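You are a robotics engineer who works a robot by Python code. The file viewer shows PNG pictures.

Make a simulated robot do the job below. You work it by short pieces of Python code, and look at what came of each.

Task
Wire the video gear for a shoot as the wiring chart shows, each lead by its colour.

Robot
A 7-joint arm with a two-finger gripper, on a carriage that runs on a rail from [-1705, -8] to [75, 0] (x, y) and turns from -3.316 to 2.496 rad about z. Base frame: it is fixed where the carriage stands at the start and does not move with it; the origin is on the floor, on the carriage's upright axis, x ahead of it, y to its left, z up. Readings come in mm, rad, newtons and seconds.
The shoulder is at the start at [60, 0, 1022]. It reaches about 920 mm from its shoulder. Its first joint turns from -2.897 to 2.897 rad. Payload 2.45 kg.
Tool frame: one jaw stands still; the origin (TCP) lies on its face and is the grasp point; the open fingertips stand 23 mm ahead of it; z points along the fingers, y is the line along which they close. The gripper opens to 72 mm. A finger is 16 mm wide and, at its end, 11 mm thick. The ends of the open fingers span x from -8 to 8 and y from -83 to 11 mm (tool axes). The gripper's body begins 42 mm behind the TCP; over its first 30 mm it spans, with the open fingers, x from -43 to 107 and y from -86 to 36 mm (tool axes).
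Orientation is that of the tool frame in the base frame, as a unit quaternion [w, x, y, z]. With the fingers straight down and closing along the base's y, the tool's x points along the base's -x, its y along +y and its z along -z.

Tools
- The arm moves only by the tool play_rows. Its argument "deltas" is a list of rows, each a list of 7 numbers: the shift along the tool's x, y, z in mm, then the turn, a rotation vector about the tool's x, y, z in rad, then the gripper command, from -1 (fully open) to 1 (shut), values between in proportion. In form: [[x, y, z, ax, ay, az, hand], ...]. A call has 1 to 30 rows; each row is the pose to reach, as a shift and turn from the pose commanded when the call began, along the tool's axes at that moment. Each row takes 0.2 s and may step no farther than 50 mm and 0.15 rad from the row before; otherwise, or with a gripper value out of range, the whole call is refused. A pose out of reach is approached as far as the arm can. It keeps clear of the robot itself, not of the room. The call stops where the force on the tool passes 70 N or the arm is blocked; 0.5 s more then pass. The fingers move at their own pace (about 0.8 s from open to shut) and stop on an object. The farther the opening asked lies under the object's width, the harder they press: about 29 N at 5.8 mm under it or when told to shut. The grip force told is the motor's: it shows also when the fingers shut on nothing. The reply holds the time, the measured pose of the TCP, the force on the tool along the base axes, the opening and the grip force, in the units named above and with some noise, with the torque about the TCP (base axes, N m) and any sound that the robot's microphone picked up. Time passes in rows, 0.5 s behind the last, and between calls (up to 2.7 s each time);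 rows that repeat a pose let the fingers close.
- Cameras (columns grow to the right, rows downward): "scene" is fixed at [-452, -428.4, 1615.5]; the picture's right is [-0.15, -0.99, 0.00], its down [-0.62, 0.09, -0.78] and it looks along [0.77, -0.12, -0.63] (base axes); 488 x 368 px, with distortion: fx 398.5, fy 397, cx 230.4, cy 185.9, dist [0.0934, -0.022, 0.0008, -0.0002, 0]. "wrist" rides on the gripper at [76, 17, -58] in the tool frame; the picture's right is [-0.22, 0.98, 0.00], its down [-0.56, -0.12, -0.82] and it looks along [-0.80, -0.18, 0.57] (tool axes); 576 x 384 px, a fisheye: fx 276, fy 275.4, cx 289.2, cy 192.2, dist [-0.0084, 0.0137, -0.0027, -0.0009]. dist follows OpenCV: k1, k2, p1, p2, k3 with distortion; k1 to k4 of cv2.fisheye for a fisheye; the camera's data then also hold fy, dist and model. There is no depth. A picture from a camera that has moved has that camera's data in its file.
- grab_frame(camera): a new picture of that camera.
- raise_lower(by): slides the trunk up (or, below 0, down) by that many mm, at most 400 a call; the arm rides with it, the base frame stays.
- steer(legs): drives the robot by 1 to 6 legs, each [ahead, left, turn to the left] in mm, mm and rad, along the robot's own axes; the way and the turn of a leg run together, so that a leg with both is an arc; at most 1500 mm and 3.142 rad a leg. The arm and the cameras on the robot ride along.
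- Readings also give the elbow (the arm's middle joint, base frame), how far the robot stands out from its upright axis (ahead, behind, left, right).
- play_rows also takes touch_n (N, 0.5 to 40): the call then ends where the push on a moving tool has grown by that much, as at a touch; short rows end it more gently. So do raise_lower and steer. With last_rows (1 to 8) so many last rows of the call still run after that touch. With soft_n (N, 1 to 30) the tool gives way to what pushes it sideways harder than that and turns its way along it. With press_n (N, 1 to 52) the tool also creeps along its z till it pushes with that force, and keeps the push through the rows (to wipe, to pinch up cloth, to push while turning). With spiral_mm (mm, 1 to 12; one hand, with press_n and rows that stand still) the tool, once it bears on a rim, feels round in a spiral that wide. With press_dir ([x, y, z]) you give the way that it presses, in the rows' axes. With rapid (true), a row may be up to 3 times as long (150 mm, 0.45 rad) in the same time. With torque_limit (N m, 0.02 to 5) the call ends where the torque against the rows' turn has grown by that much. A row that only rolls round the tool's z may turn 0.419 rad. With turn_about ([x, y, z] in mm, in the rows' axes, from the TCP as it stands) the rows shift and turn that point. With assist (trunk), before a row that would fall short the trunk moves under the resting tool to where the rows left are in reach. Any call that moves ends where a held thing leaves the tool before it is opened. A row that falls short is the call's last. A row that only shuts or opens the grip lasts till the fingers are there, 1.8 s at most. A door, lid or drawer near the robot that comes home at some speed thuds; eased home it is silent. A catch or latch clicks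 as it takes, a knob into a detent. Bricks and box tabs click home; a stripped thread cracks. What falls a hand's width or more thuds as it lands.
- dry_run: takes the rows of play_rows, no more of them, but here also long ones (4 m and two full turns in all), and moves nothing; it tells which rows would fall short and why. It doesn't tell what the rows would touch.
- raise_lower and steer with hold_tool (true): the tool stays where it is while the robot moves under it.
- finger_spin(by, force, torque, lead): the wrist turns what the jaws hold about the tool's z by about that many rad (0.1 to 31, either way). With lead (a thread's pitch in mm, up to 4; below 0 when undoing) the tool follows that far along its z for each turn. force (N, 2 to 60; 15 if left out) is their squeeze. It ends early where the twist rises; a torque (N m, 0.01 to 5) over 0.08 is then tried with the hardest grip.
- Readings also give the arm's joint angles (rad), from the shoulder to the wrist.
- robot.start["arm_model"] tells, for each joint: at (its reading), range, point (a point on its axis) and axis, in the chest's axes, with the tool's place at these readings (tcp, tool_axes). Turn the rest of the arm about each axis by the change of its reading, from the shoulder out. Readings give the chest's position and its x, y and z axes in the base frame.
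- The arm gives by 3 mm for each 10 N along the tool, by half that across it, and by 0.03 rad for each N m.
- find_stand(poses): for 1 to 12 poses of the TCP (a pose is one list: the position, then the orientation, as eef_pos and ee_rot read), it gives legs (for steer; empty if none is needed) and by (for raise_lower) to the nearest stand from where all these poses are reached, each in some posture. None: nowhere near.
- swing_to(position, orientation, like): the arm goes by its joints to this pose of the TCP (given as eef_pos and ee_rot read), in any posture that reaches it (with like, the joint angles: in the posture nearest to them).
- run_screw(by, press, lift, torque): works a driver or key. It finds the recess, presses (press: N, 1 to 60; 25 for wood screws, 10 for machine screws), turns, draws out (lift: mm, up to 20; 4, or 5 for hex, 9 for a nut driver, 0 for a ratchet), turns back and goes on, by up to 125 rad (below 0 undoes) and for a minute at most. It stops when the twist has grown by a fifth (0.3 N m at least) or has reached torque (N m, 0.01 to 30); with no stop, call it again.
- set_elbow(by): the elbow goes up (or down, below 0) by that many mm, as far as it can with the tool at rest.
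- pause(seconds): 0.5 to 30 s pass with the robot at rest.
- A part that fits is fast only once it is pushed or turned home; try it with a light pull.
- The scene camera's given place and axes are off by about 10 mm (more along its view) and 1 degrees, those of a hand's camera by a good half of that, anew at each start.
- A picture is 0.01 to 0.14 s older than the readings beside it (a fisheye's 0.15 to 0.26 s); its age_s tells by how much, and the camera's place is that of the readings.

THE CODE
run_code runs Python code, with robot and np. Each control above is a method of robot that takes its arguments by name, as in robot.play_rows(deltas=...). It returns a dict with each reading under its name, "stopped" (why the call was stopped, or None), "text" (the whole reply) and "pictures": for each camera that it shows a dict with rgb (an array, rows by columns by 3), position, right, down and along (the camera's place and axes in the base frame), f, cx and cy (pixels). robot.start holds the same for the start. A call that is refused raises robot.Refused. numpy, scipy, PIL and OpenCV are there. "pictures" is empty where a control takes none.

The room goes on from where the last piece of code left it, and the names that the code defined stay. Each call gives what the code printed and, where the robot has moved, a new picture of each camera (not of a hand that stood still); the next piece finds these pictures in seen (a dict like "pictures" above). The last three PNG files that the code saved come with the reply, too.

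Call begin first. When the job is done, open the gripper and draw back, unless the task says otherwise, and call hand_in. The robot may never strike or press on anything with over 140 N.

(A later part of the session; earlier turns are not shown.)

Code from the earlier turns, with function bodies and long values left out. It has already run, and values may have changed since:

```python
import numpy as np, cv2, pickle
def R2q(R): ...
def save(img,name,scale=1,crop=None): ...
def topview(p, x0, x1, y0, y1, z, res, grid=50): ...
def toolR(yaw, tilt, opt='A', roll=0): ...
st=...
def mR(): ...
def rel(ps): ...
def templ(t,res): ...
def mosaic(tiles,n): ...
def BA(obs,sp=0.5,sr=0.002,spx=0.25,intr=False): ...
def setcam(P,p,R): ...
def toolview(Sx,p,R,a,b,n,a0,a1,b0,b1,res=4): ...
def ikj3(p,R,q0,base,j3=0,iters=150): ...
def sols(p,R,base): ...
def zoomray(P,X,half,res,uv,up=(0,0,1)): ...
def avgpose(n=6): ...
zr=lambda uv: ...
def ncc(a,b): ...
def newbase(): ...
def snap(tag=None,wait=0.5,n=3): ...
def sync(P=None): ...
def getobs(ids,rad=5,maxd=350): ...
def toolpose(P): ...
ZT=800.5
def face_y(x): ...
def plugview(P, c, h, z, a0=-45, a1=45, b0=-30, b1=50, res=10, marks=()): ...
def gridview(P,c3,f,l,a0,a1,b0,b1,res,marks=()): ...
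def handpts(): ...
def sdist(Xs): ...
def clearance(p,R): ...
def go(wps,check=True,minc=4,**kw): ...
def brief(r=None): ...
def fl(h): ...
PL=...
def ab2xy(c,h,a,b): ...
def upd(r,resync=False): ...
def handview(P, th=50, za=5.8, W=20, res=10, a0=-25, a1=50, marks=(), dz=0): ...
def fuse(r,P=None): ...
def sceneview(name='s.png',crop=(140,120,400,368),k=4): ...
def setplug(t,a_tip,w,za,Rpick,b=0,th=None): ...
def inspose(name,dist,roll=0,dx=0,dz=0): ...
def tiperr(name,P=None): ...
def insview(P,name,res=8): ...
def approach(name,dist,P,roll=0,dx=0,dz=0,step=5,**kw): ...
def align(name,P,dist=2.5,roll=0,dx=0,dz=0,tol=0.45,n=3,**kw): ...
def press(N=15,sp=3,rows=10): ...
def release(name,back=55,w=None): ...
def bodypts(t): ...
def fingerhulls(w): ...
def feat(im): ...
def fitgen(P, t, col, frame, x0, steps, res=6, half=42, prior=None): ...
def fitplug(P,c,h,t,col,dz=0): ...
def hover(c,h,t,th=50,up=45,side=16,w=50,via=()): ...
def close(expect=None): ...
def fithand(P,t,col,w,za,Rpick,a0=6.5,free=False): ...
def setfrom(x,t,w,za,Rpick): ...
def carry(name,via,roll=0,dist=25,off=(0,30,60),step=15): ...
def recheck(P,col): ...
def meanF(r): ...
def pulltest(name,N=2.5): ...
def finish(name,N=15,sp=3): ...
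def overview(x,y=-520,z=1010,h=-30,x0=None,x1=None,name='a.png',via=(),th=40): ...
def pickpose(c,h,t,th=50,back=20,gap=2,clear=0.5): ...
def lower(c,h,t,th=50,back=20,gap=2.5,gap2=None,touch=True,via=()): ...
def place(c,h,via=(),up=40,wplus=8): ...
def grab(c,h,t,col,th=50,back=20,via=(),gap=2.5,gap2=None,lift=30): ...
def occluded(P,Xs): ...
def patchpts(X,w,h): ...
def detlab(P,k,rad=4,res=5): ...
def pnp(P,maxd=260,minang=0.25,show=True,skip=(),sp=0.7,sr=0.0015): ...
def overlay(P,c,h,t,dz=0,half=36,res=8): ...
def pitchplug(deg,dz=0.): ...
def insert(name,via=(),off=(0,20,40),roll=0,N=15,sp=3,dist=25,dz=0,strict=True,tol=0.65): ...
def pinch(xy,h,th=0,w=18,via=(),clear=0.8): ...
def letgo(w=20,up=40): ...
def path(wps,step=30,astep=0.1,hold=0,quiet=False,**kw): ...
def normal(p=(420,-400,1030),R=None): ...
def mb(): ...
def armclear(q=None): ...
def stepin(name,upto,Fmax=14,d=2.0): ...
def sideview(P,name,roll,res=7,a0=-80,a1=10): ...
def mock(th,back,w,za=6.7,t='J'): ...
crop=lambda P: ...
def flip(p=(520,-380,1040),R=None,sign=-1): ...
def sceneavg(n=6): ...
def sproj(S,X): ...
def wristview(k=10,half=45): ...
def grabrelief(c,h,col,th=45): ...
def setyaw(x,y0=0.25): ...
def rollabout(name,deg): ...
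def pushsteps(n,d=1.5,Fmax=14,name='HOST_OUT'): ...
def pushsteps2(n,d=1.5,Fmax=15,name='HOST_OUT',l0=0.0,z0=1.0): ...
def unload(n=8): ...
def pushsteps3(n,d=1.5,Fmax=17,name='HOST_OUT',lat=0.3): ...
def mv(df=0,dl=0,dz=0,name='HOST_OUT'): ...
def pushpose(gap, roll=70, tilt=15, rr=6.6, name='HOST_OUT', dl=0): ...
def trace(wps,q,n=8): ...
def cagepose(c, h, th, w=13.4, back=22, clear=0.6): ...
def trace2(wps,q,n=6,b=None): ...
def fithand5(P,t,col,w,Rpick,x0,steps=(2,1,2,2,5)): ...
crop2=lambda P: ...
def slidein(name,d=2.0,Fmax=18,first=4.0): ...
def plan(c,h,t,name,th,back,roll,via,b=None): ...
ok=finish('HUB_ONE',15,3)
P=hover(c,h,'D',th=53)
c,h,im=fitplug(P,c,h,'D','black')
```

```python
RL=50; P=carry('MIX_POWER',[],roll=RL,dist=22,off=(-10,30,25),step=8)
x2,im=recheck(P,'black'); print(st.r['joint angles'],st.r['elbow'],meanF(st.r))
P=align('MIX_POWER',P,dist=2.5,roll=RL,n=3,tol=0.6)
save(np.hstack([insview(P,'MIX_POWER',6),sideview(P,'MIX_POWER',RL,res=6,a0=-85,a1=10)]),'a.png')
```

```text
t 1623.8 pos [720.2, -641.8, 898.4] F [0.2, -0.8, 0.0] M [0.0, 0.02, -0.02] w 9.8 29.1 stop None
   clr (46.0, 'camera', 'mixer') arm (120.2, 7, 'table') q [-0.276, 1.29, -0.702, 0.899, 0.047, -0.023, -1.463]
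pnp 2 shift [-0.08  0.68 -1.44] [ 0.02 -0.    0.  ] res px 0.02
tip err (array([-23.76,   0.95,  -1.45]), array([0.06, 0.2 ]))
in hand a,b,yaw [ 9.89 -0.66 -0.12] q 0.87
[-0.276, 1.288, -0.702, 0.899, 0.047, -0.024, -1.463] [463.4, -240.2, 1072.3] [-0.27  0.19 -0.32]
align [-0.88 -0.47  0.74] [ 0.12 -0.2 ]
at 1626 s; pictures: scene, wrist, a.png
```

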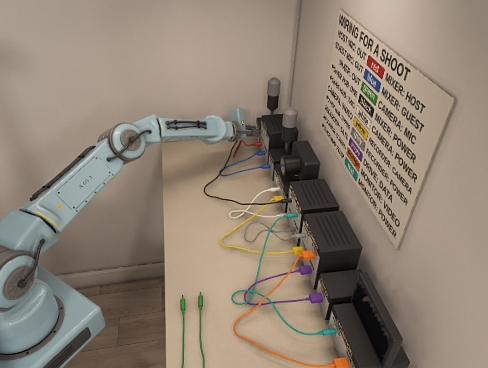

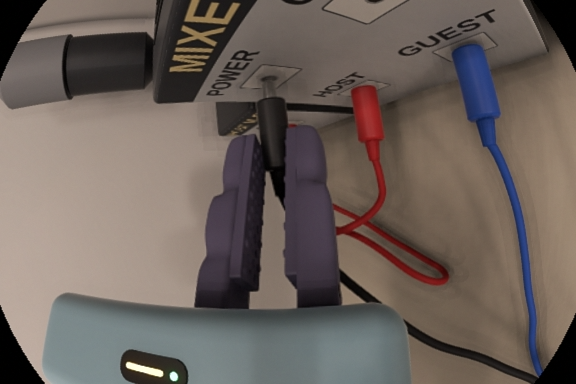

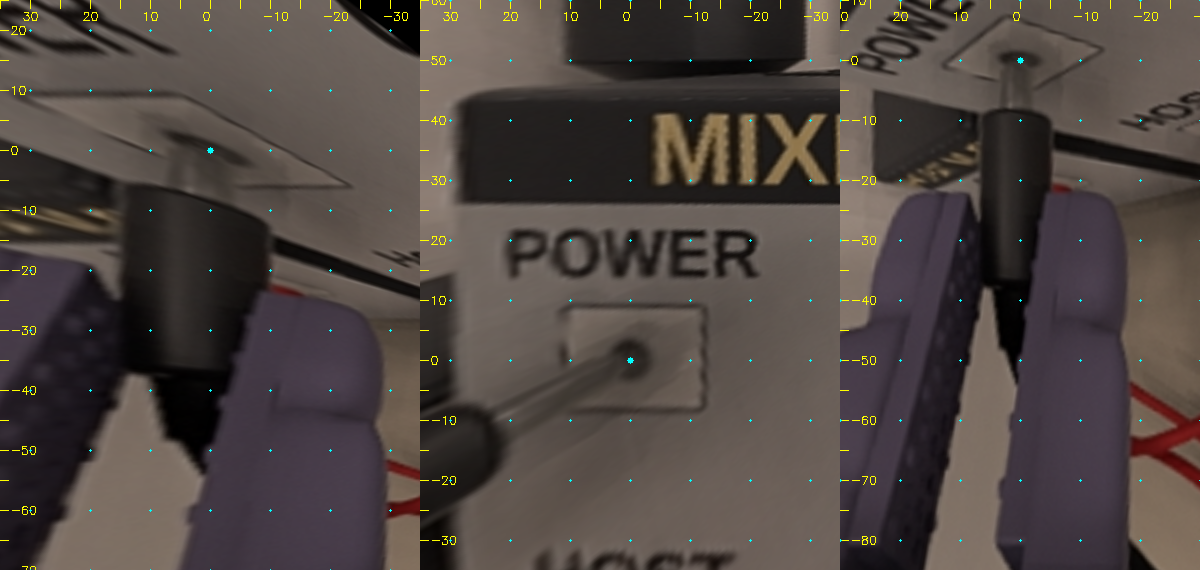

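```python
ok=finish('MIX_POWER',15,3); P=pnp(snap(),show=False); save(np.hstack([insview(P,'MIX_POWER',6),sideview(P,'MIX_POWER',RL,res=6,a0=-85,a1=10)]),'a.png'); print(ok)
```

```text
t 1629.8 pos [717.0, -676.3, 901.4] F [0.6, 4.5, 0.3] M [-0.02, -0.03, 0.03] w 10.4 28.5 stop stopped in row 10: it sank and bears again, or is held from two sides; the commanded pose is now the measured one
   > mean force: [-1.68, 7.85, -0.44]
   > the tool went since the first touch: [-0.2, -7.4, -0.4]
   > heard: snap
depth (array([11.33, -0.7 ,  0.63]), array([ 0.9 , -0.67]))
pull 6.5 N depth 11.3 -> 11.3
t 1638.8 pos [687.7, -633.5, 934.2] F [-0.4, -0.3, 0.0] M [0.01, -0.02, 0.01] w 20.5 0.1 stop None
   clr (24.1, 'camera', 'mixer') arm (158.5, 7, 'table') q [-0.269, 1.131, -0.606, 1.105, -0.01, -0.115, -1.497]
True
at 1639 s; pictures: scene, wrist, a.png
```

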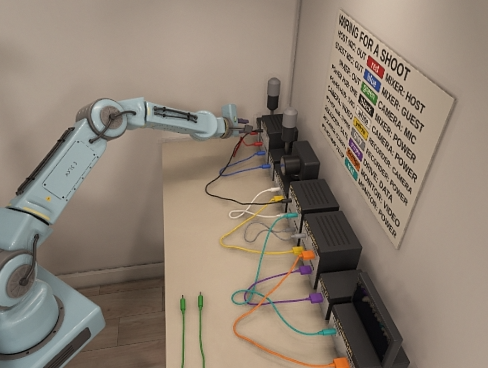

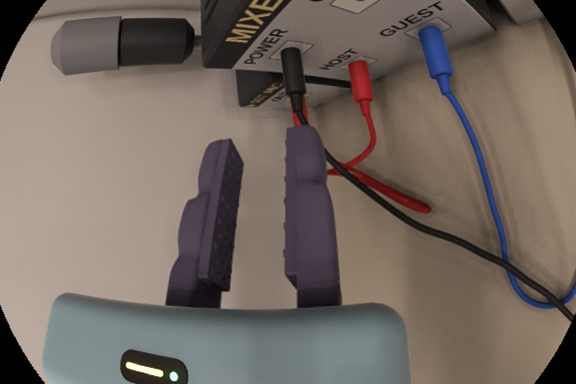

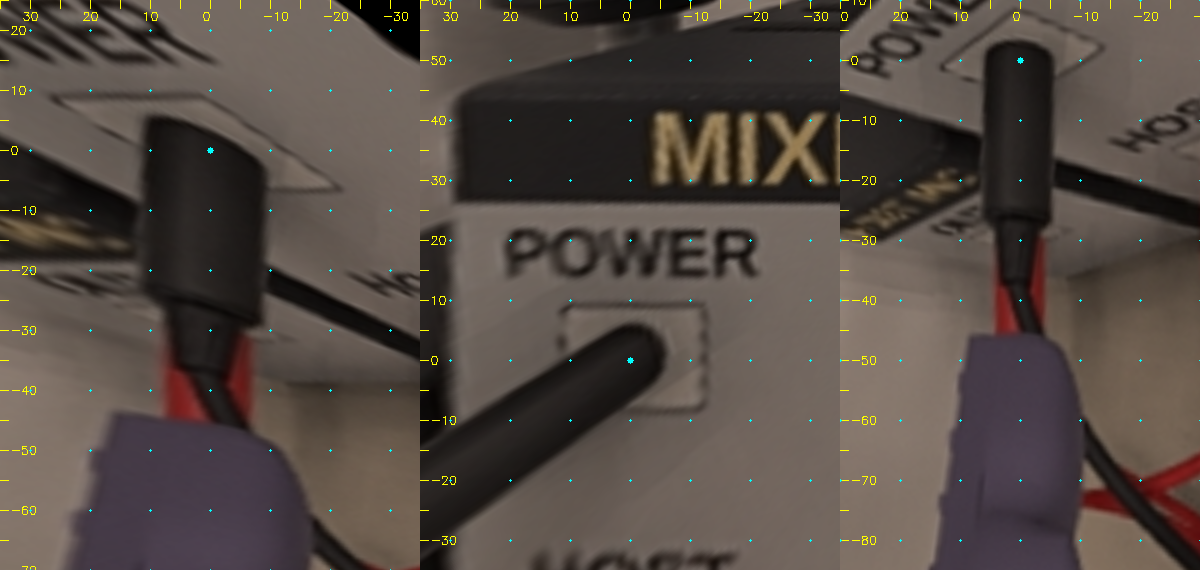

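```python
sync(); go([(st.p+[-40,70,70],st.R)],step=12,quiet=True)
for s_ in sols(*pickpose([122,-410],0,'j',53,21),mb()): print(np.round(s_,2))
for roll in (0,): plan([125,-432],0,'j','CAM_MIC',54,21,roll,110)
for roll in (25,): plan([380,-390],0,'j','MIX_OUT',52,21,roll,110)
flip((400,-400,1040),toolR(-20,40,'B'),-1)
P=overview(190,-400,1010,h=-20,x0=-140,x1=330,th=30); print(st.r['elbow'])
```

```text
[ 1.23  0.8   0.    2.17  0.74  1.17 -0.14]
[ 1.23  0.8   0.    2.17 -1.76 -1.17 -2.64]
plug tilt 54.0 tip [16.43 -5.   47.27]
reach 632.4 clr (13.8, 'camera', 'lens')
start [ 1.2   0.82  0.    2.1   0.73  1.22 -0.1 ]
   True [1.2  0.57 0.   2.11 0.56 1.38 0.08] (22.6, 'motor', 'table')
   True [ 0.09  0.89  0.    1.52 -1.84  0.67 -1.14] (76.6, 'camera', 'lens')
   True [ 0.11  0.99  0.    1.45 -1.89  0.65 -1.09] (44.1, 'motor', 'table')
   True [ 0.15  1.05  0.    1.28 -1.75  0.61 -1.26] (9.8, 'camera', 'lens')
start [ 1.2   0.82  0.    2.1  -1.74 -1.22 -2.58]
   True [ 1.2   0.57  0.    2.11 -1.79 -1.38 -2.28] (22.6, 'motor', 'table')
   True [ 0.09  0.89  0.    1.52  1.65 -0.67  2.34] (76.6, 'camera', 'lens')
   True [ 0.11  0.99  0.    1.45  1.59 -0.65  2.39] (44.1, 'motor', 'table')
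   True [ 0.15  1.05  0.    1.28  1.7  -0.61  2.19] (9.8, 'camera', 'lens')
plug tilt 52.0 tip [17.27 -5.   46.41]
reach 704.8 clr (34.8, 'camera', 'mic2')
start [ 0.55  0.77  0.    2.3   1.51  1.04 -0.19]
   True [0.55 0.48 0.   2.3  1.27 1.01 0.2 ] (25.2, 'motor', 'table')
   True [-0.03  1.    0.    1.09 -1.41  0.52 -1.17] (92.8, 'camera', 'mic2')
   True [-0.    1.09  0.    1.02 -1.45  0.49 -1.14] (72.8, 'camera', 'mic2')
   True [ 0.04  1.2   0.    0.78 -1.17  0.51 -1.47] (30.8, 'camera', 'mic2')
start [ 0.55  0.77  0.    2.3  -1.07 -1.04 -2.77]
   True [ 0.55  0.48  0.    2.3  -1.33 -1.01 -2.4 ] (25.2, 'motor', 'table')
   True [-0.03  1.    0.    1.09  1.99 -0.52  2.23] (92.8, 'camera', 'mic2')
   True [-0.    1.09  0.    1.02  1.95 -0.49  2.26] (72.8, 'camera', 'mic2')
   True [ 0.04  1.2   0.    0.78  2.23 -0.51  1.93] (30.8, 'camera', 'mic2')
like [ 0.33  0.18  0.    2.18 -1.86 -0.57 -1.53]
t 1648.8 pos [399.6, -400.3, 1041.2] F [-0.7, 1.1, -0.2] M [-0.03, 0.05, 0.0] w 20.5 0.1 stop None
[0.262, 0.175, -0.072, 2.18, -1.855, -0.583, -1.527] [170.0, -131.8, 1381.0]
t 1651.4 pos [190.4, -400.1, 1007.2] F [-0.1, 0.5, 0.3] M [0.02, -0.02, -0.01] w 71.9 0.0 stop None
   clr (226.1, 'motor', 'table') arm (316.9, 7, 'table') q [0.559, 0.131, -0.326, 2.309, -2.049, -0.867, -1.714]
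[126.2, -128.6, 1386.1]
at 1652 s; pictures: scene, wrist, a.png
```

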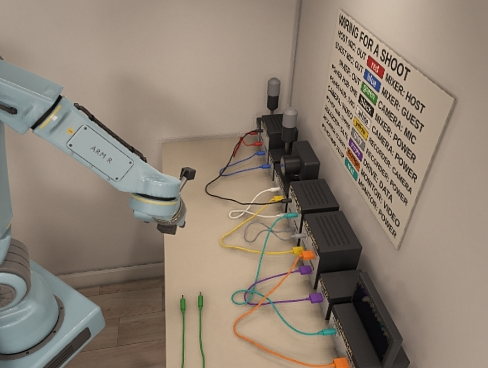

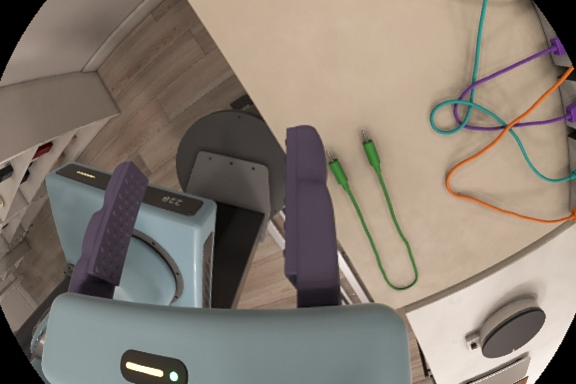

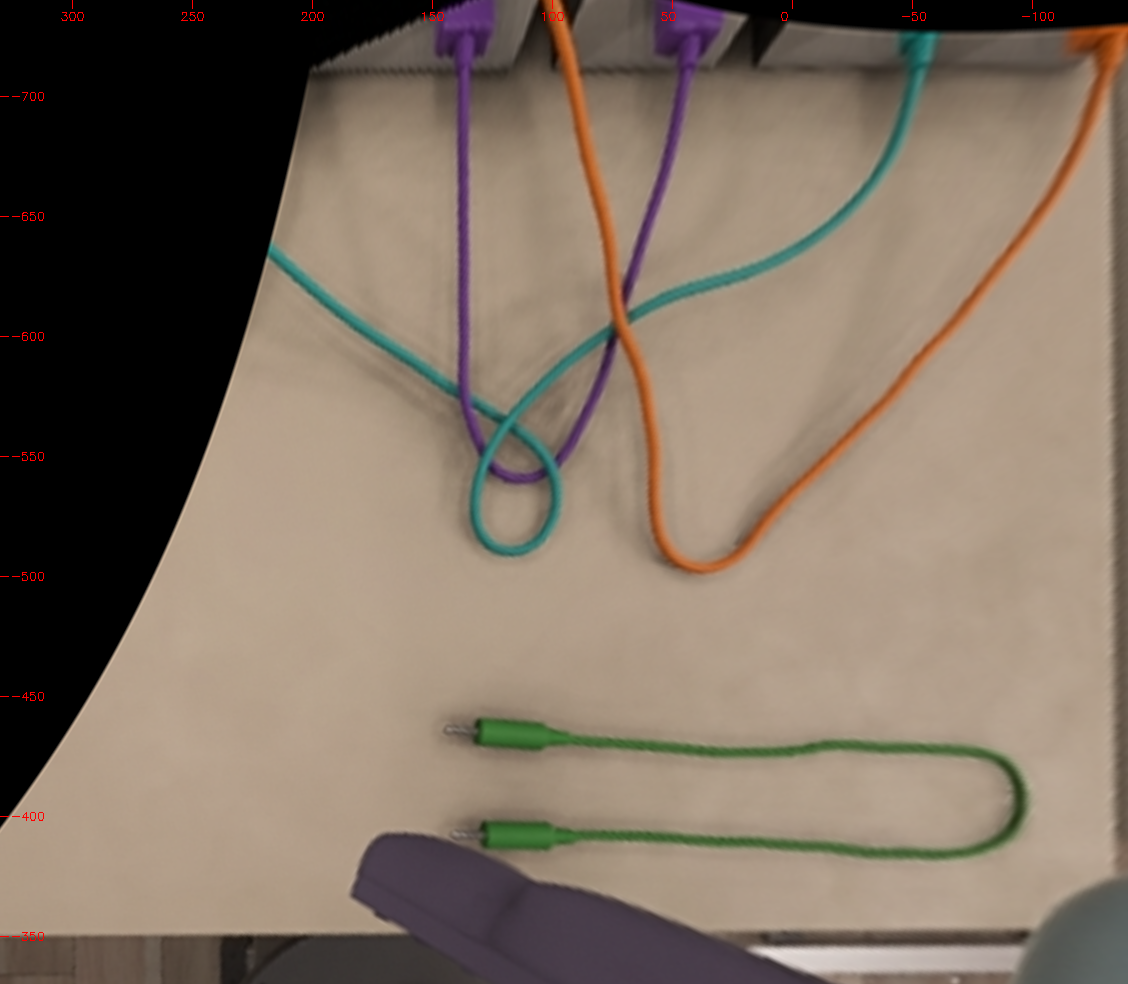

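```python
c=np.array([114.5,-392.]);h=-1
P=hover(c,h,'j',th=45); c,h,im=fitplug(P,c,h,'j','green'); print(st.r['elbow'])
save(np.hstack([cv2.resize(im,(700,700)),cv2.resize(plugview(P,c,h,ZT+5.5,-35,35,-35,35,10),(700,700))]),'a.png')
```

```text
t 1654.6 pos [96.7, -416.7, 867.2] F [-0.2, 0.2, 0.0] M [0.01, -0.03, 0.0] w 50.0 0.1 stop None
   clr (68.1, 'motor', 'table') arm (147.6, 7, 'table') q [1.019, 0.642, -0.23, 2.213, -1.744, -1.218, -2.538]
fit green [ 114.57 -391.96   -0.91] q 0.99
[53.7, -306.1, 1292.6]
at 1655 s; pictures: scene, wrist, a.png
```

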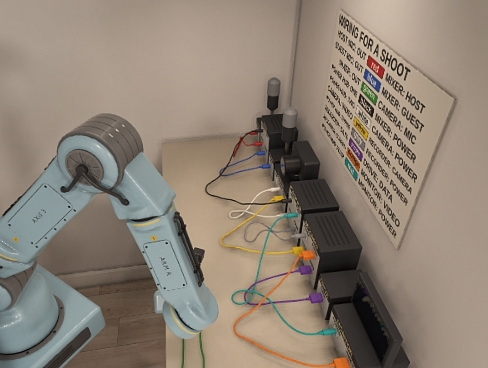

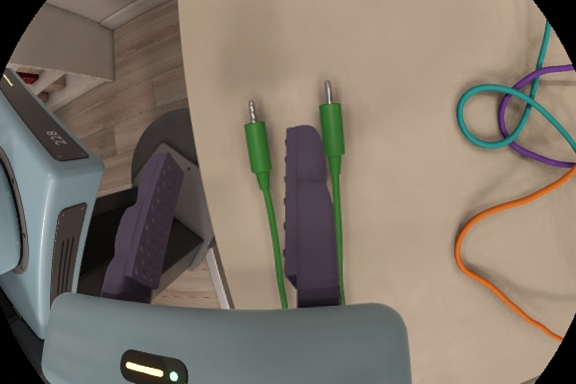

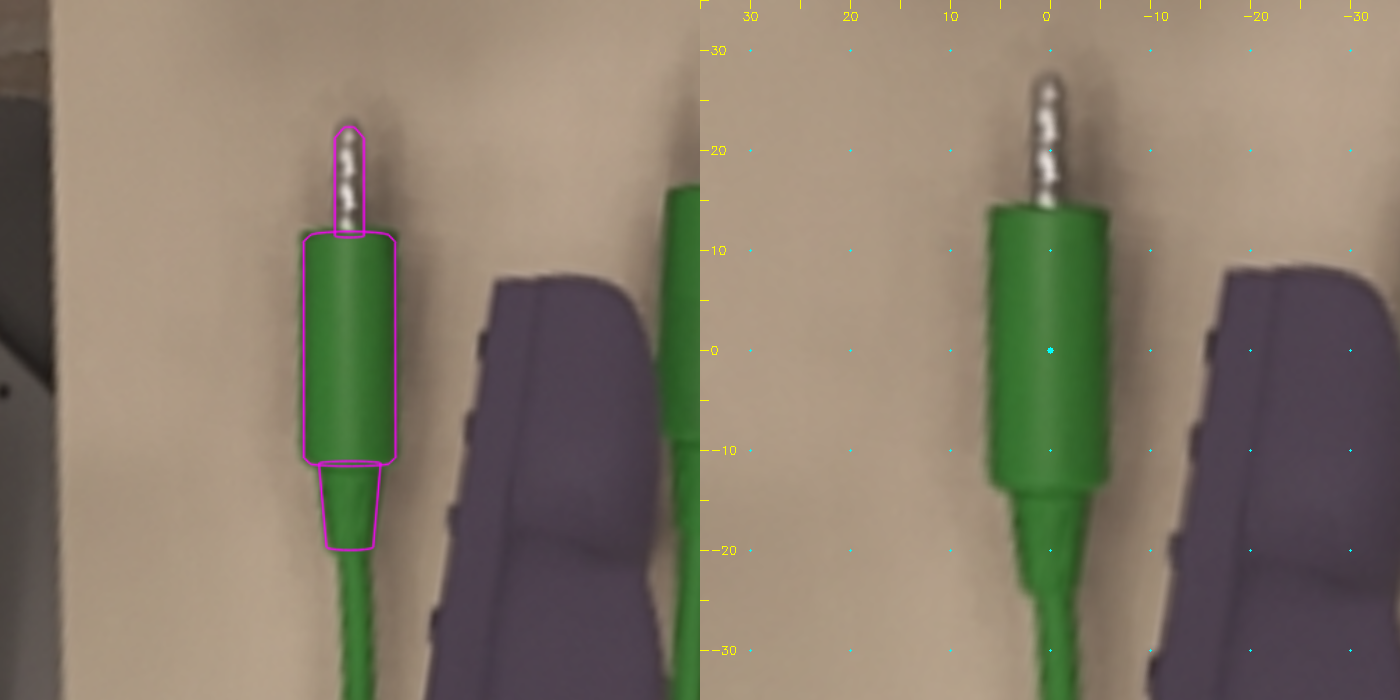

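```python
PL['j']=dict(W=11.6,H=11.6,L=27.4,pin=14)
P0=grab(c,h,'j','green',th=45,back=20,gap=3,gap2=4,lift=20)
sync(); place(np.array([400,-402.]),-12,up=22)
P=overview(330,-430,1010,h=-20,x0=40,x1=520,th=30); print(st.r['elbow'])
```

```text
touch True corner z 800.23 err a,b,z [ 1.34  0.43 -0.25] F [-0.3, 0.0, -0.8] w 18.9 (102.4, 7, 'table')
closed w 10.7 29.0 F [0.1, 0.1, -0.3]
in hand a,b,yaw [ 5.14 -0.56 -0.87] q 0.99
plug tilt 44.91079725801508 tip [19.35 -4.61 42.08]
placed, dz -0.04001294782244713
t 1677.7 pos [379.1, -407.8, 865.9] F [-0.2, -0.3, 0.0] M [0.01, 0.06, 0.03] w 18.4 0.1 stop None
   clr (24.5, 'motor', 'table') arm (146.4, 7, 'table') q [0.466, 0.597, 0.033, 2.327, -0.976, -0.768, -2.672]
t 1680.0 pos [330.7, -431.7, 1008.6] F [0.1, -1.5, 0.8] M [0.0, 0.01, 0.0] w 72.0 0.1 stop None
   clr (76.0, 'motor', 'table') arm (318.6, 7, 'table') q [0.358, 0.237, -0.147, 2.143, -2.103, -0.689, -1.4]
[169.8, -160.5, 1376.3]
at 1680 s; pictures: scene, wrist, h.png, a.png
```

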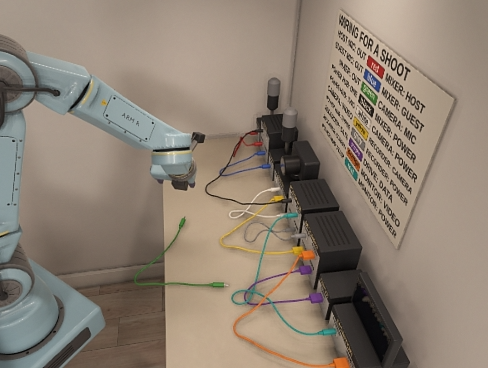

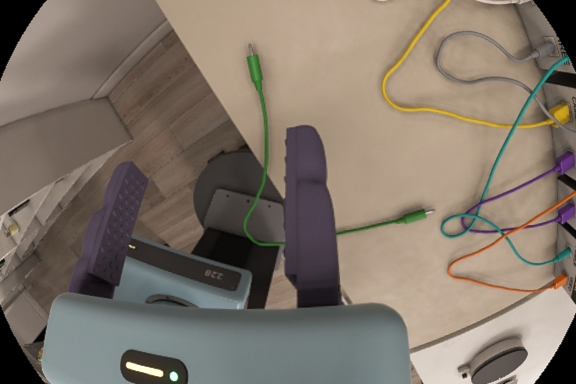

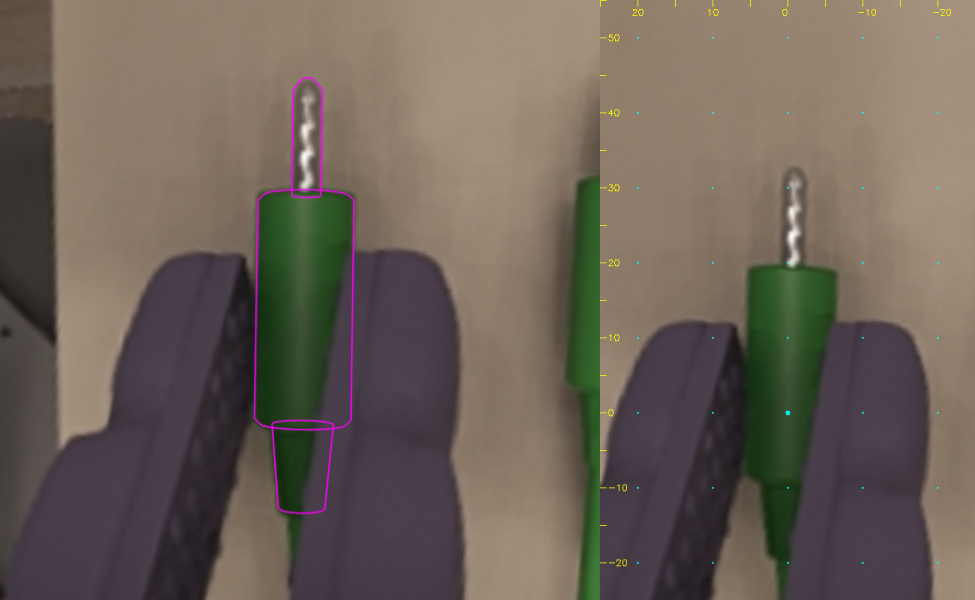

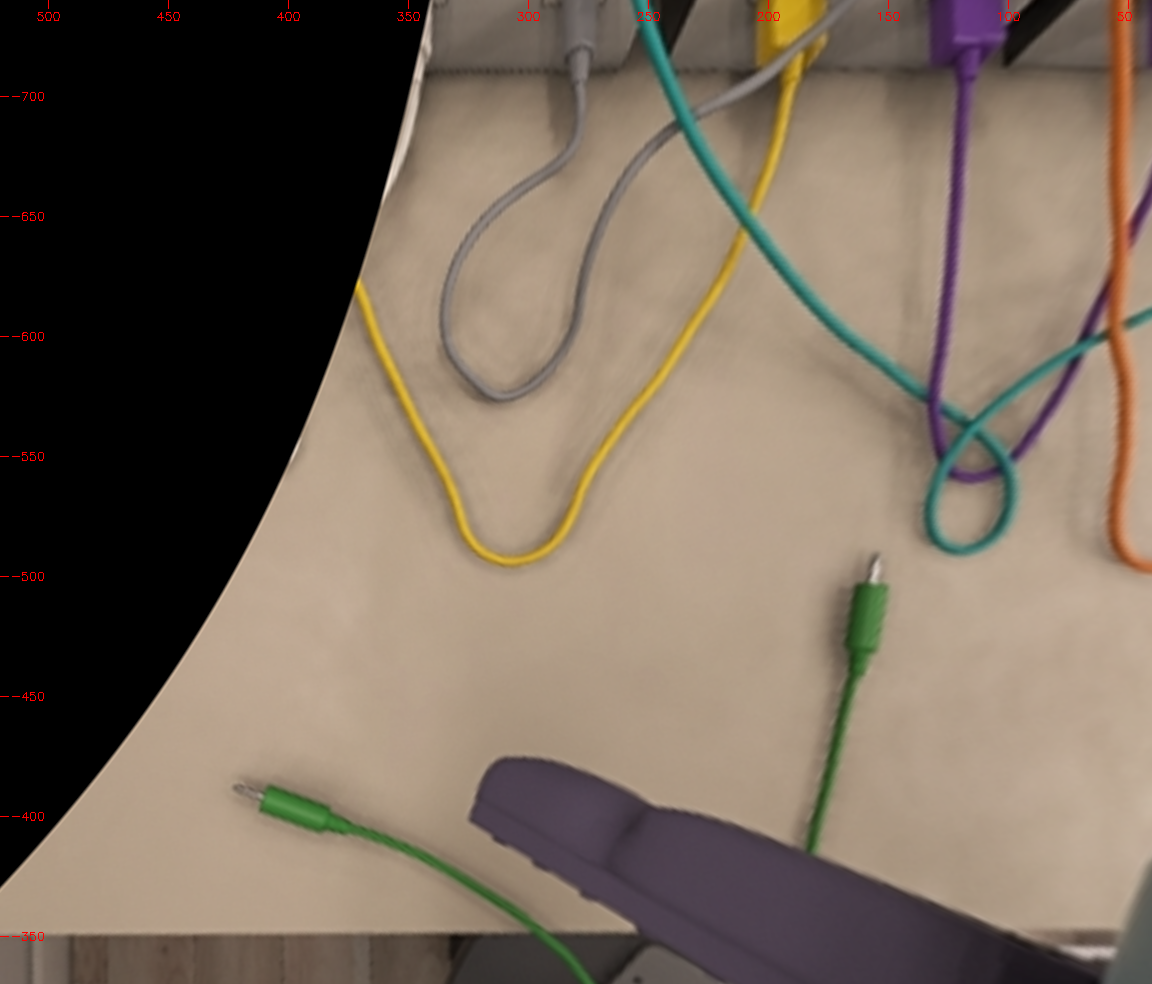

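```python
c=np.array([159,-483.]);h=-99
plan(c,h,'j','CAM_MIC',54,21,0,70); print(st.r['joint angles'])
p,R=pickpose(c,h,'j',54); print(robot.dry_run(deltas=rel([(p+[0,0,100],R,-1),(p,R,-1)]))['text'])
```

```text
plug tilt 54.0 tip [17.26 -5.3  47.91]
reach 632.2 clr (13.7, 'camera', 'lens')
start [ 0.61  0.77  0.    2.57  3.1   1.34 -0.29]
   True [ 0.61  0.53  0.    2.59 -3.05  1.08 -0.3 ] (18.6, 'motor', 'table')
   True [ 0.09  0.89  0.    1.52 -1.84  0.67 -1.14] (77.4, 'camera', 'lens')
   True [ 0.11  0.98  0.    1.45 -1.9   0.66 -1.08] (43.8, 'motor', 'table')
   True [ 0.15  1.05  0.    1.28 -1.76  0.61 -1.26] (9.8, 'camera', 'lens')
start [ 0.61  0.77  0.    2.57  0.71 -1.34 -2.68]
   True [ 0.61  0.53  0.    2.59  0.67 -1.08 -2.86] (18.6, 'motor', 'table')
   True [ 0.09  0.89  0.    1.52  1.64 -0.67  2.35] (77.4, 'camera', 'lens')
   True [ 0.11  0.98  0.    1.45  1.58 -0.66  2.39] (43.8, 'motor', 'table')
   True [ 0.15  1.05  0.    1.28  1.7  -0.61  2.2 ] (9.8, 'camera', 'lens')
[0.358, 0.237, -0.147, 2.143, -2.101, -0.688, -1.401]
would fall short: row 1, 2 (row 1: joint 4 at its end (1 is at the shoulder); short by 34.0 mm and 0.227 rad; the last pose is in reach with the trunk moved by 50.0 mm; with assist the robot looks for a place from which the rows are in reach)
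at 1680 s; pictures: scene, wrist
```

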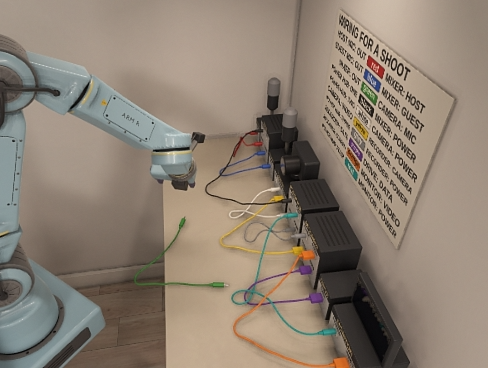

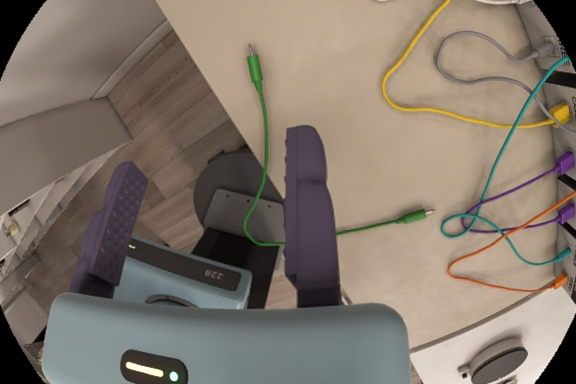

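```python
A=pickpose(c,h,'j',25); print([np.round(s_,2).tolist() for s_ in sols(*A,mb())])
P=hover(c,h,'j',th=25); c,h,im=fitplug(P,c,h,'j','green'); print(st.r['elbow'])
save(cv2.resize(im,(500,500)),'a.png')
```

```text
[[0.69, 0.6, 0.0, 2.35, -2.73, 0.3, -0.29], [0.69, 0.61, 0.0, 2.35, 0.57, -0.3, 3.01]]
t 1684.8 pos [136.4, -470.1, 872.6] F [-0.3, 0.3, 0.1] M [-0.01, 0.0, 0.03] w 50.2 0.2 stop None
   clr (91.4, 'motor', 'table') arm (188.5, 7, 'table') q [0.314, 0.524, -0.513, 2.356, -0.826, -0.202, -1.922]
fit green [ 157.98 -481.85  -99.57] q 0.98
[213.4, -254.1, 1322.9]
at 1685 s; pictures: scene, wrist, a.png
```

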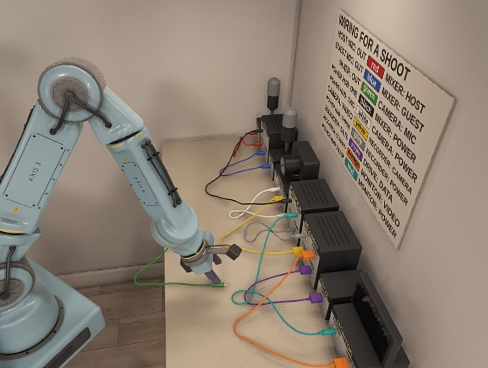

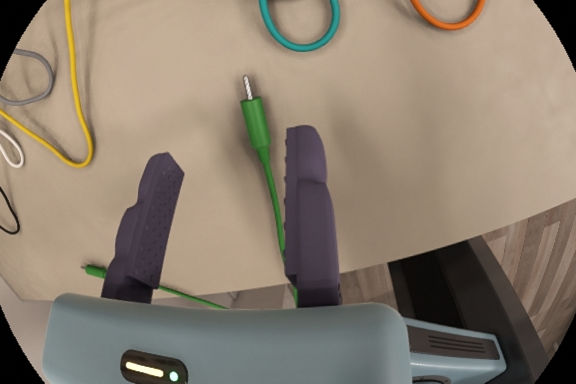

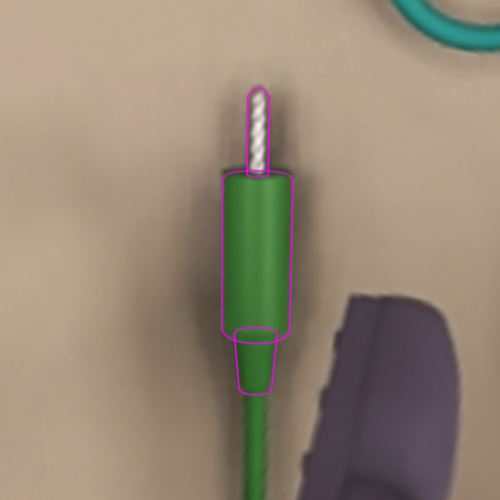

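```python
P0=grab(c,h,'j','green',th=25,back=21,gap=3,gap2=4,lift=25)
sync(); p,R=pickpose([275,-500],-88,'j',25,21); go([(p+[0,0,25],R)],step=6); sceneview(crop=(110,140,330,340),k=4)
```

```text
touch True corner z 800.79 err a,b,z [ 0.03 -0.71  0.28] F [0.8, 0.4, 0.9] w 18.8 (141.2, 7, 'table')
closed w 10.4 28.9 F [-0.2, 0.9, 0.2]
in hand a,b,yaw [ 6.65 -0.76  0.69] q 0.97
plug tilt 25.080271849032357 tip [25.57 -4.59 32.31]
t 1700.8 pos [266.4, -491.1, 850.3] F [-0.8, -0.1, 0.9] M [0.01, 0.01, 0.0] w 10.4 29.1 stop None
   clr (70.3, 'motor', 'table') arm (167.2, 7, 'table') q [0.133, 0.618, -0.4, 2.21, -0.812, -0.106, -1.89]
at 1701 s; pictures: scene, wrist, h.png, s.png
```

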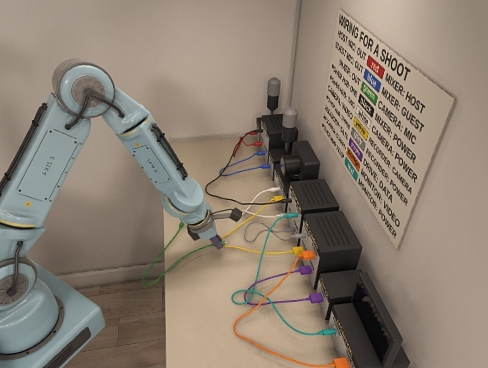

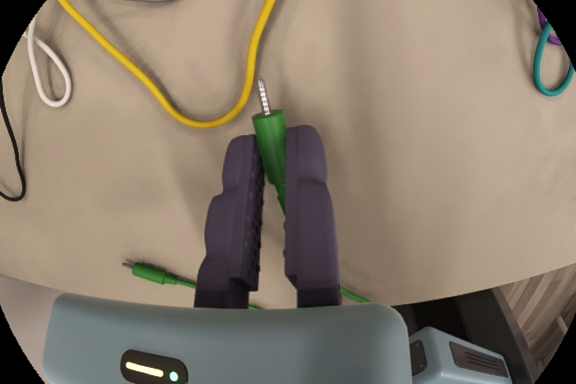

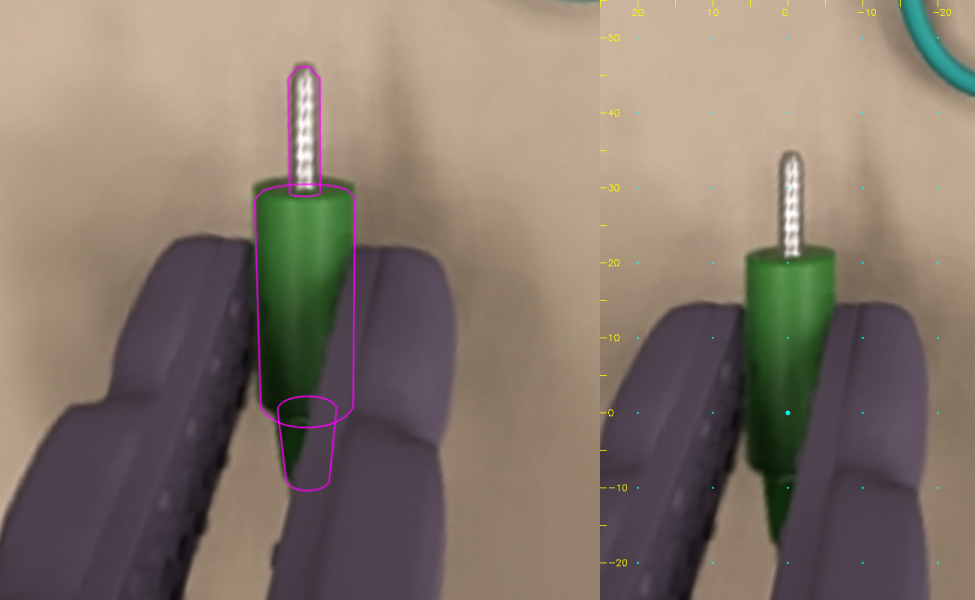

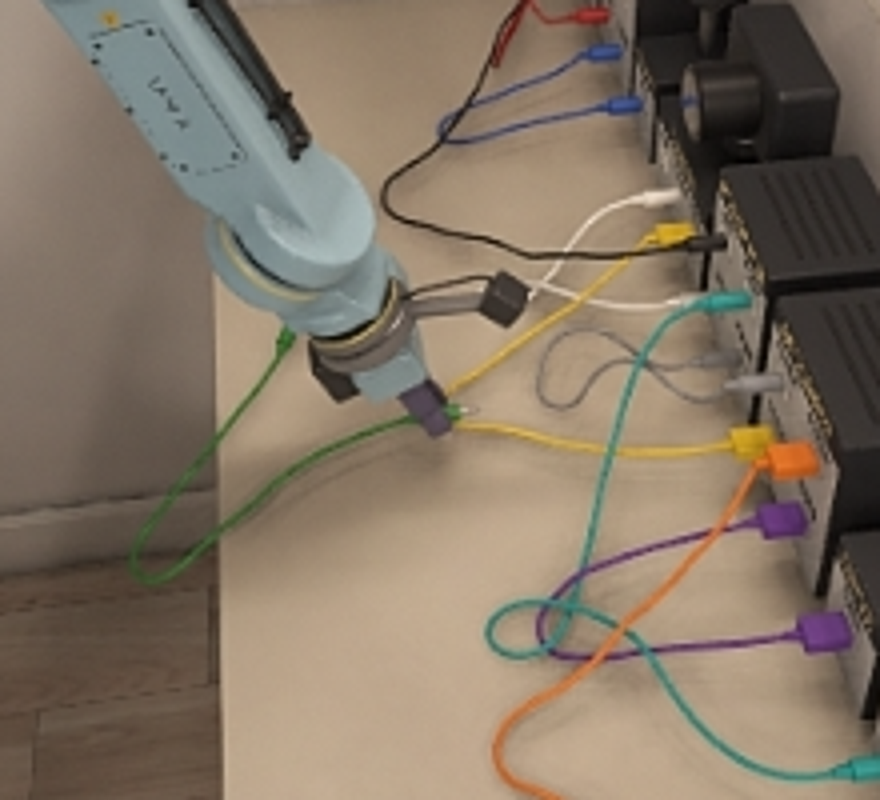

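```python
sync(); place(np.array([385,-472.]),-50,up=25)
P=overview(430,-440,1000,h=-20,x0=180,x1=680,th=30); print(st.r['elbow'],st.r['joint angles'])
```

```text
placed, dz 0.08088950907506387
t 1711.0 pos [372.4, -469.5, 868.6] F [-0.3, 0.6, 0.4] M [0.02, -0.01, -0.04] w 18.5 0.1 stop None
   clr (48.3, 'motor', 'table') arm (186.3, 7, 'table') q [0.581, 0.592, 0.344, 2.128, -1.426, 0.127, -2.005]
t 1712.8 pos [430.0, -441.1, 1000.2] F [0.6, -0.2, -0.7] M [0.01, -0.02, -0.01] w 71.6 0.1 stop None
   clr (99.0, 'motor', 'table') arm (307.3, 8, 'table') q [1.196, 0.855, 1.447, 1.993, -1.33, 0.822, -3.009]
[40.1, -341.7, 1251.5] [1.194, 0.855, 1.445, 1.993, -1.328, 0.82, -3.009]
at 1713 s; pictures: scene, wrist, a.png
```

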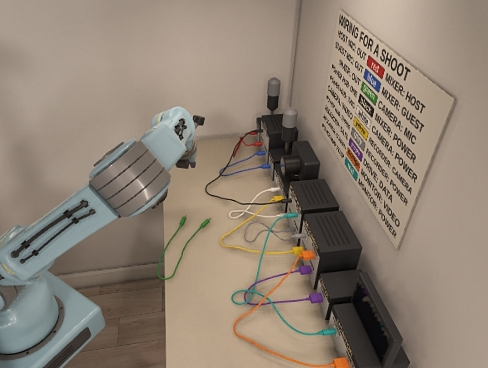

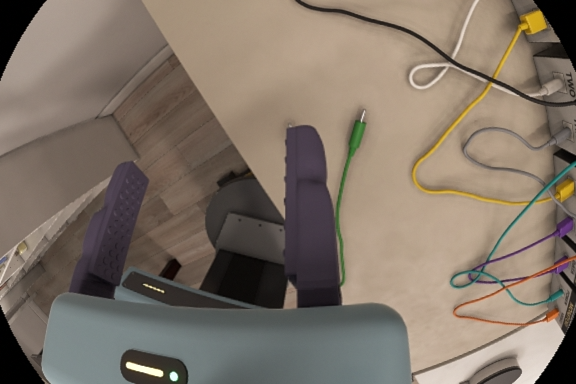

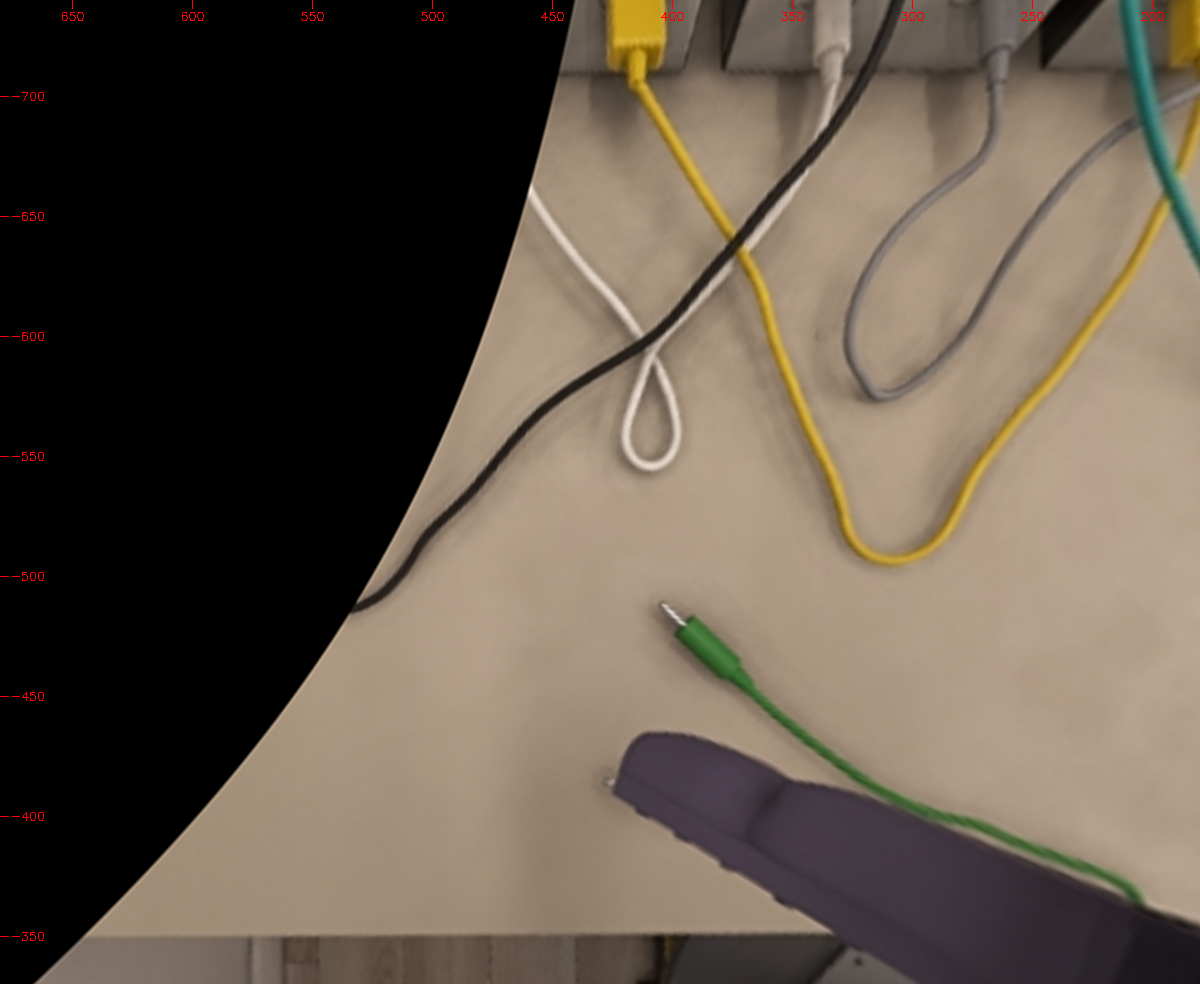

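```python
def swing(p,R,sign=-1):
    p=np.array(p,float); q=[s_ for s_ in sols(p,R,mb()) if s_[5]*sign>0][0]; print('like',q)
    r=upd(robot.swing_to(position=[float(v) for v in p],orientation=R2q(R),like=[float(v) for v in q]),True); brief(); print(r['joint angles'],r['elbow'])
swing((400,-400,1030),toolR(-20,40,'B'),-1)
c=np.array([400,-404.]);h=-18
P=hover(c,h,'j',th=40); c,h,im=fitplug(P,c,h,'j','green'); save(cv2.resize(im,(500,500)),'a.png'); print(st.r['elbow'])
```

```text
like [ 0.33  0.19  0.    2.2  -1.81 -0.55 -1.6 ]
t 1717.1 pos [399.5, -399.3, 1028.8] F [0.2, 0.1, 0.4] M [0.0, 0.02, 0.01] w 71.6 0.1 stop None
[0.319, 0.192, -0.009, 2.196, -1.819, -0.559, -1.593] [172.4, -139.1, 1377.1]
t 1719.8 pos [379.4, -423.0, 869.1] F [-0.3, 1.1, 0.2] M [0.03, -0.03, 0.03] w 49.6 0.0 stop None
   clr (74.3, 'motor', 'table') arm (160.9, 7, 'table') q [0.391, 0.569, -0.024, 2.29, -1.014, -0.642, -2.553]
fit green [ 403.38 -404.7   -22.22] q 0.96
[222.4, -272.4, 1308.8]
at 1720 s; pictures: scene, wrist, a.png
```

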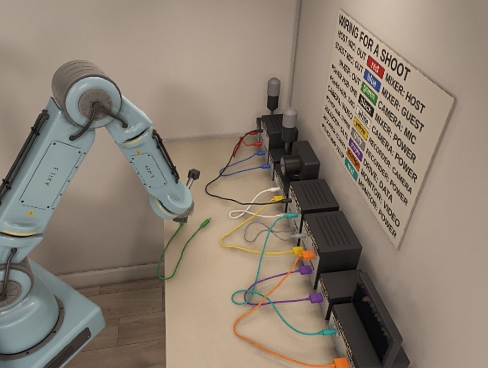

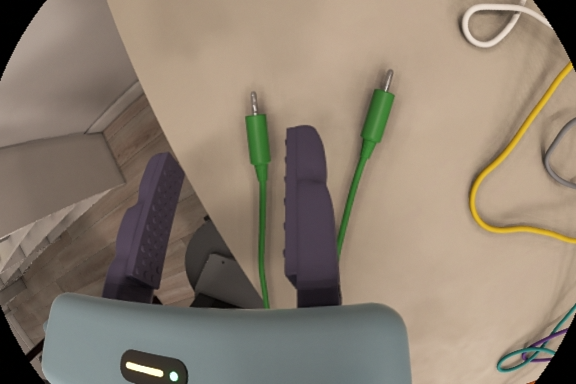

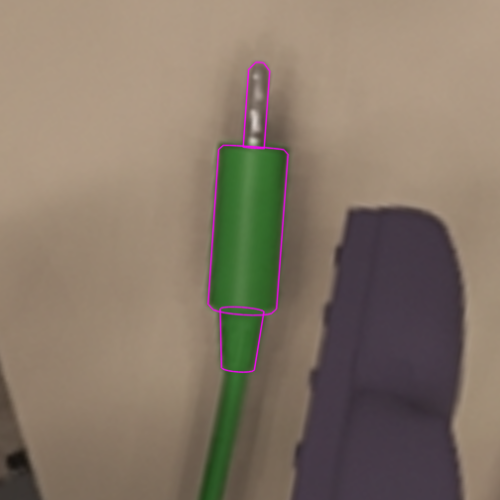

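```python
P0=grab(c,h,'j','green',th=40,back=20,gap=3,gap2=4,lift=20)
sync(); place(np.array([545,-430.]),-18,up=22)
P=overview(520,-400,1000,h=-15,x0=230,x1=700,th=35); print(st.r['elbow'],st.r['joint angles'])
```

```text
touch True corner z 800.39 err a,b,z [-0.02 -0.29 -0.09] F [0.0, -0.3, 0.6] w 18.4 (114.4, 7, 'table')
closed w 10.3 29.0 F [-1.1, -0.1, 0.3]
in hand a,b,yaw [ 5.55 -0.36 -0.18] q 0.98
plug tilt 39.84848642715429 tip [21.25 -4.75 39.85]
placed, dz -0.03609855416732444
t 1740.6 pos [528.0, -433.9, 867.3] F [1.0, -0.1, 0.4] M [0.01, -0.02, 0.02] w 18.4 0.0 stop None
   clr (30.5, 'motor', 'table') arm (158.2, 7, 'table') q [0.222, 0.689, 0.127, 1.988, -1.033, -0.363, -2.438]
t 1742.2 pos [520.5, -399.4, 1002.2] F [0.4, -0.8, 0.4] M [0.01, -0.02, -0.02] w 71.8 0.1 stop None
   clr (82.7, 'motor', 'table') arm (301.3, 7, 'table') q [0.038, 0.393, -0.058, 1.95, -2.091, -0.487, -1.232]
[248.8, -175.3, 1349.0] [0.037, 0.393, -0.058, 1.95, -2.091, -0.487, -1.232]
at 1743 s; pictures: scene, wrist, h.png, a.png
```

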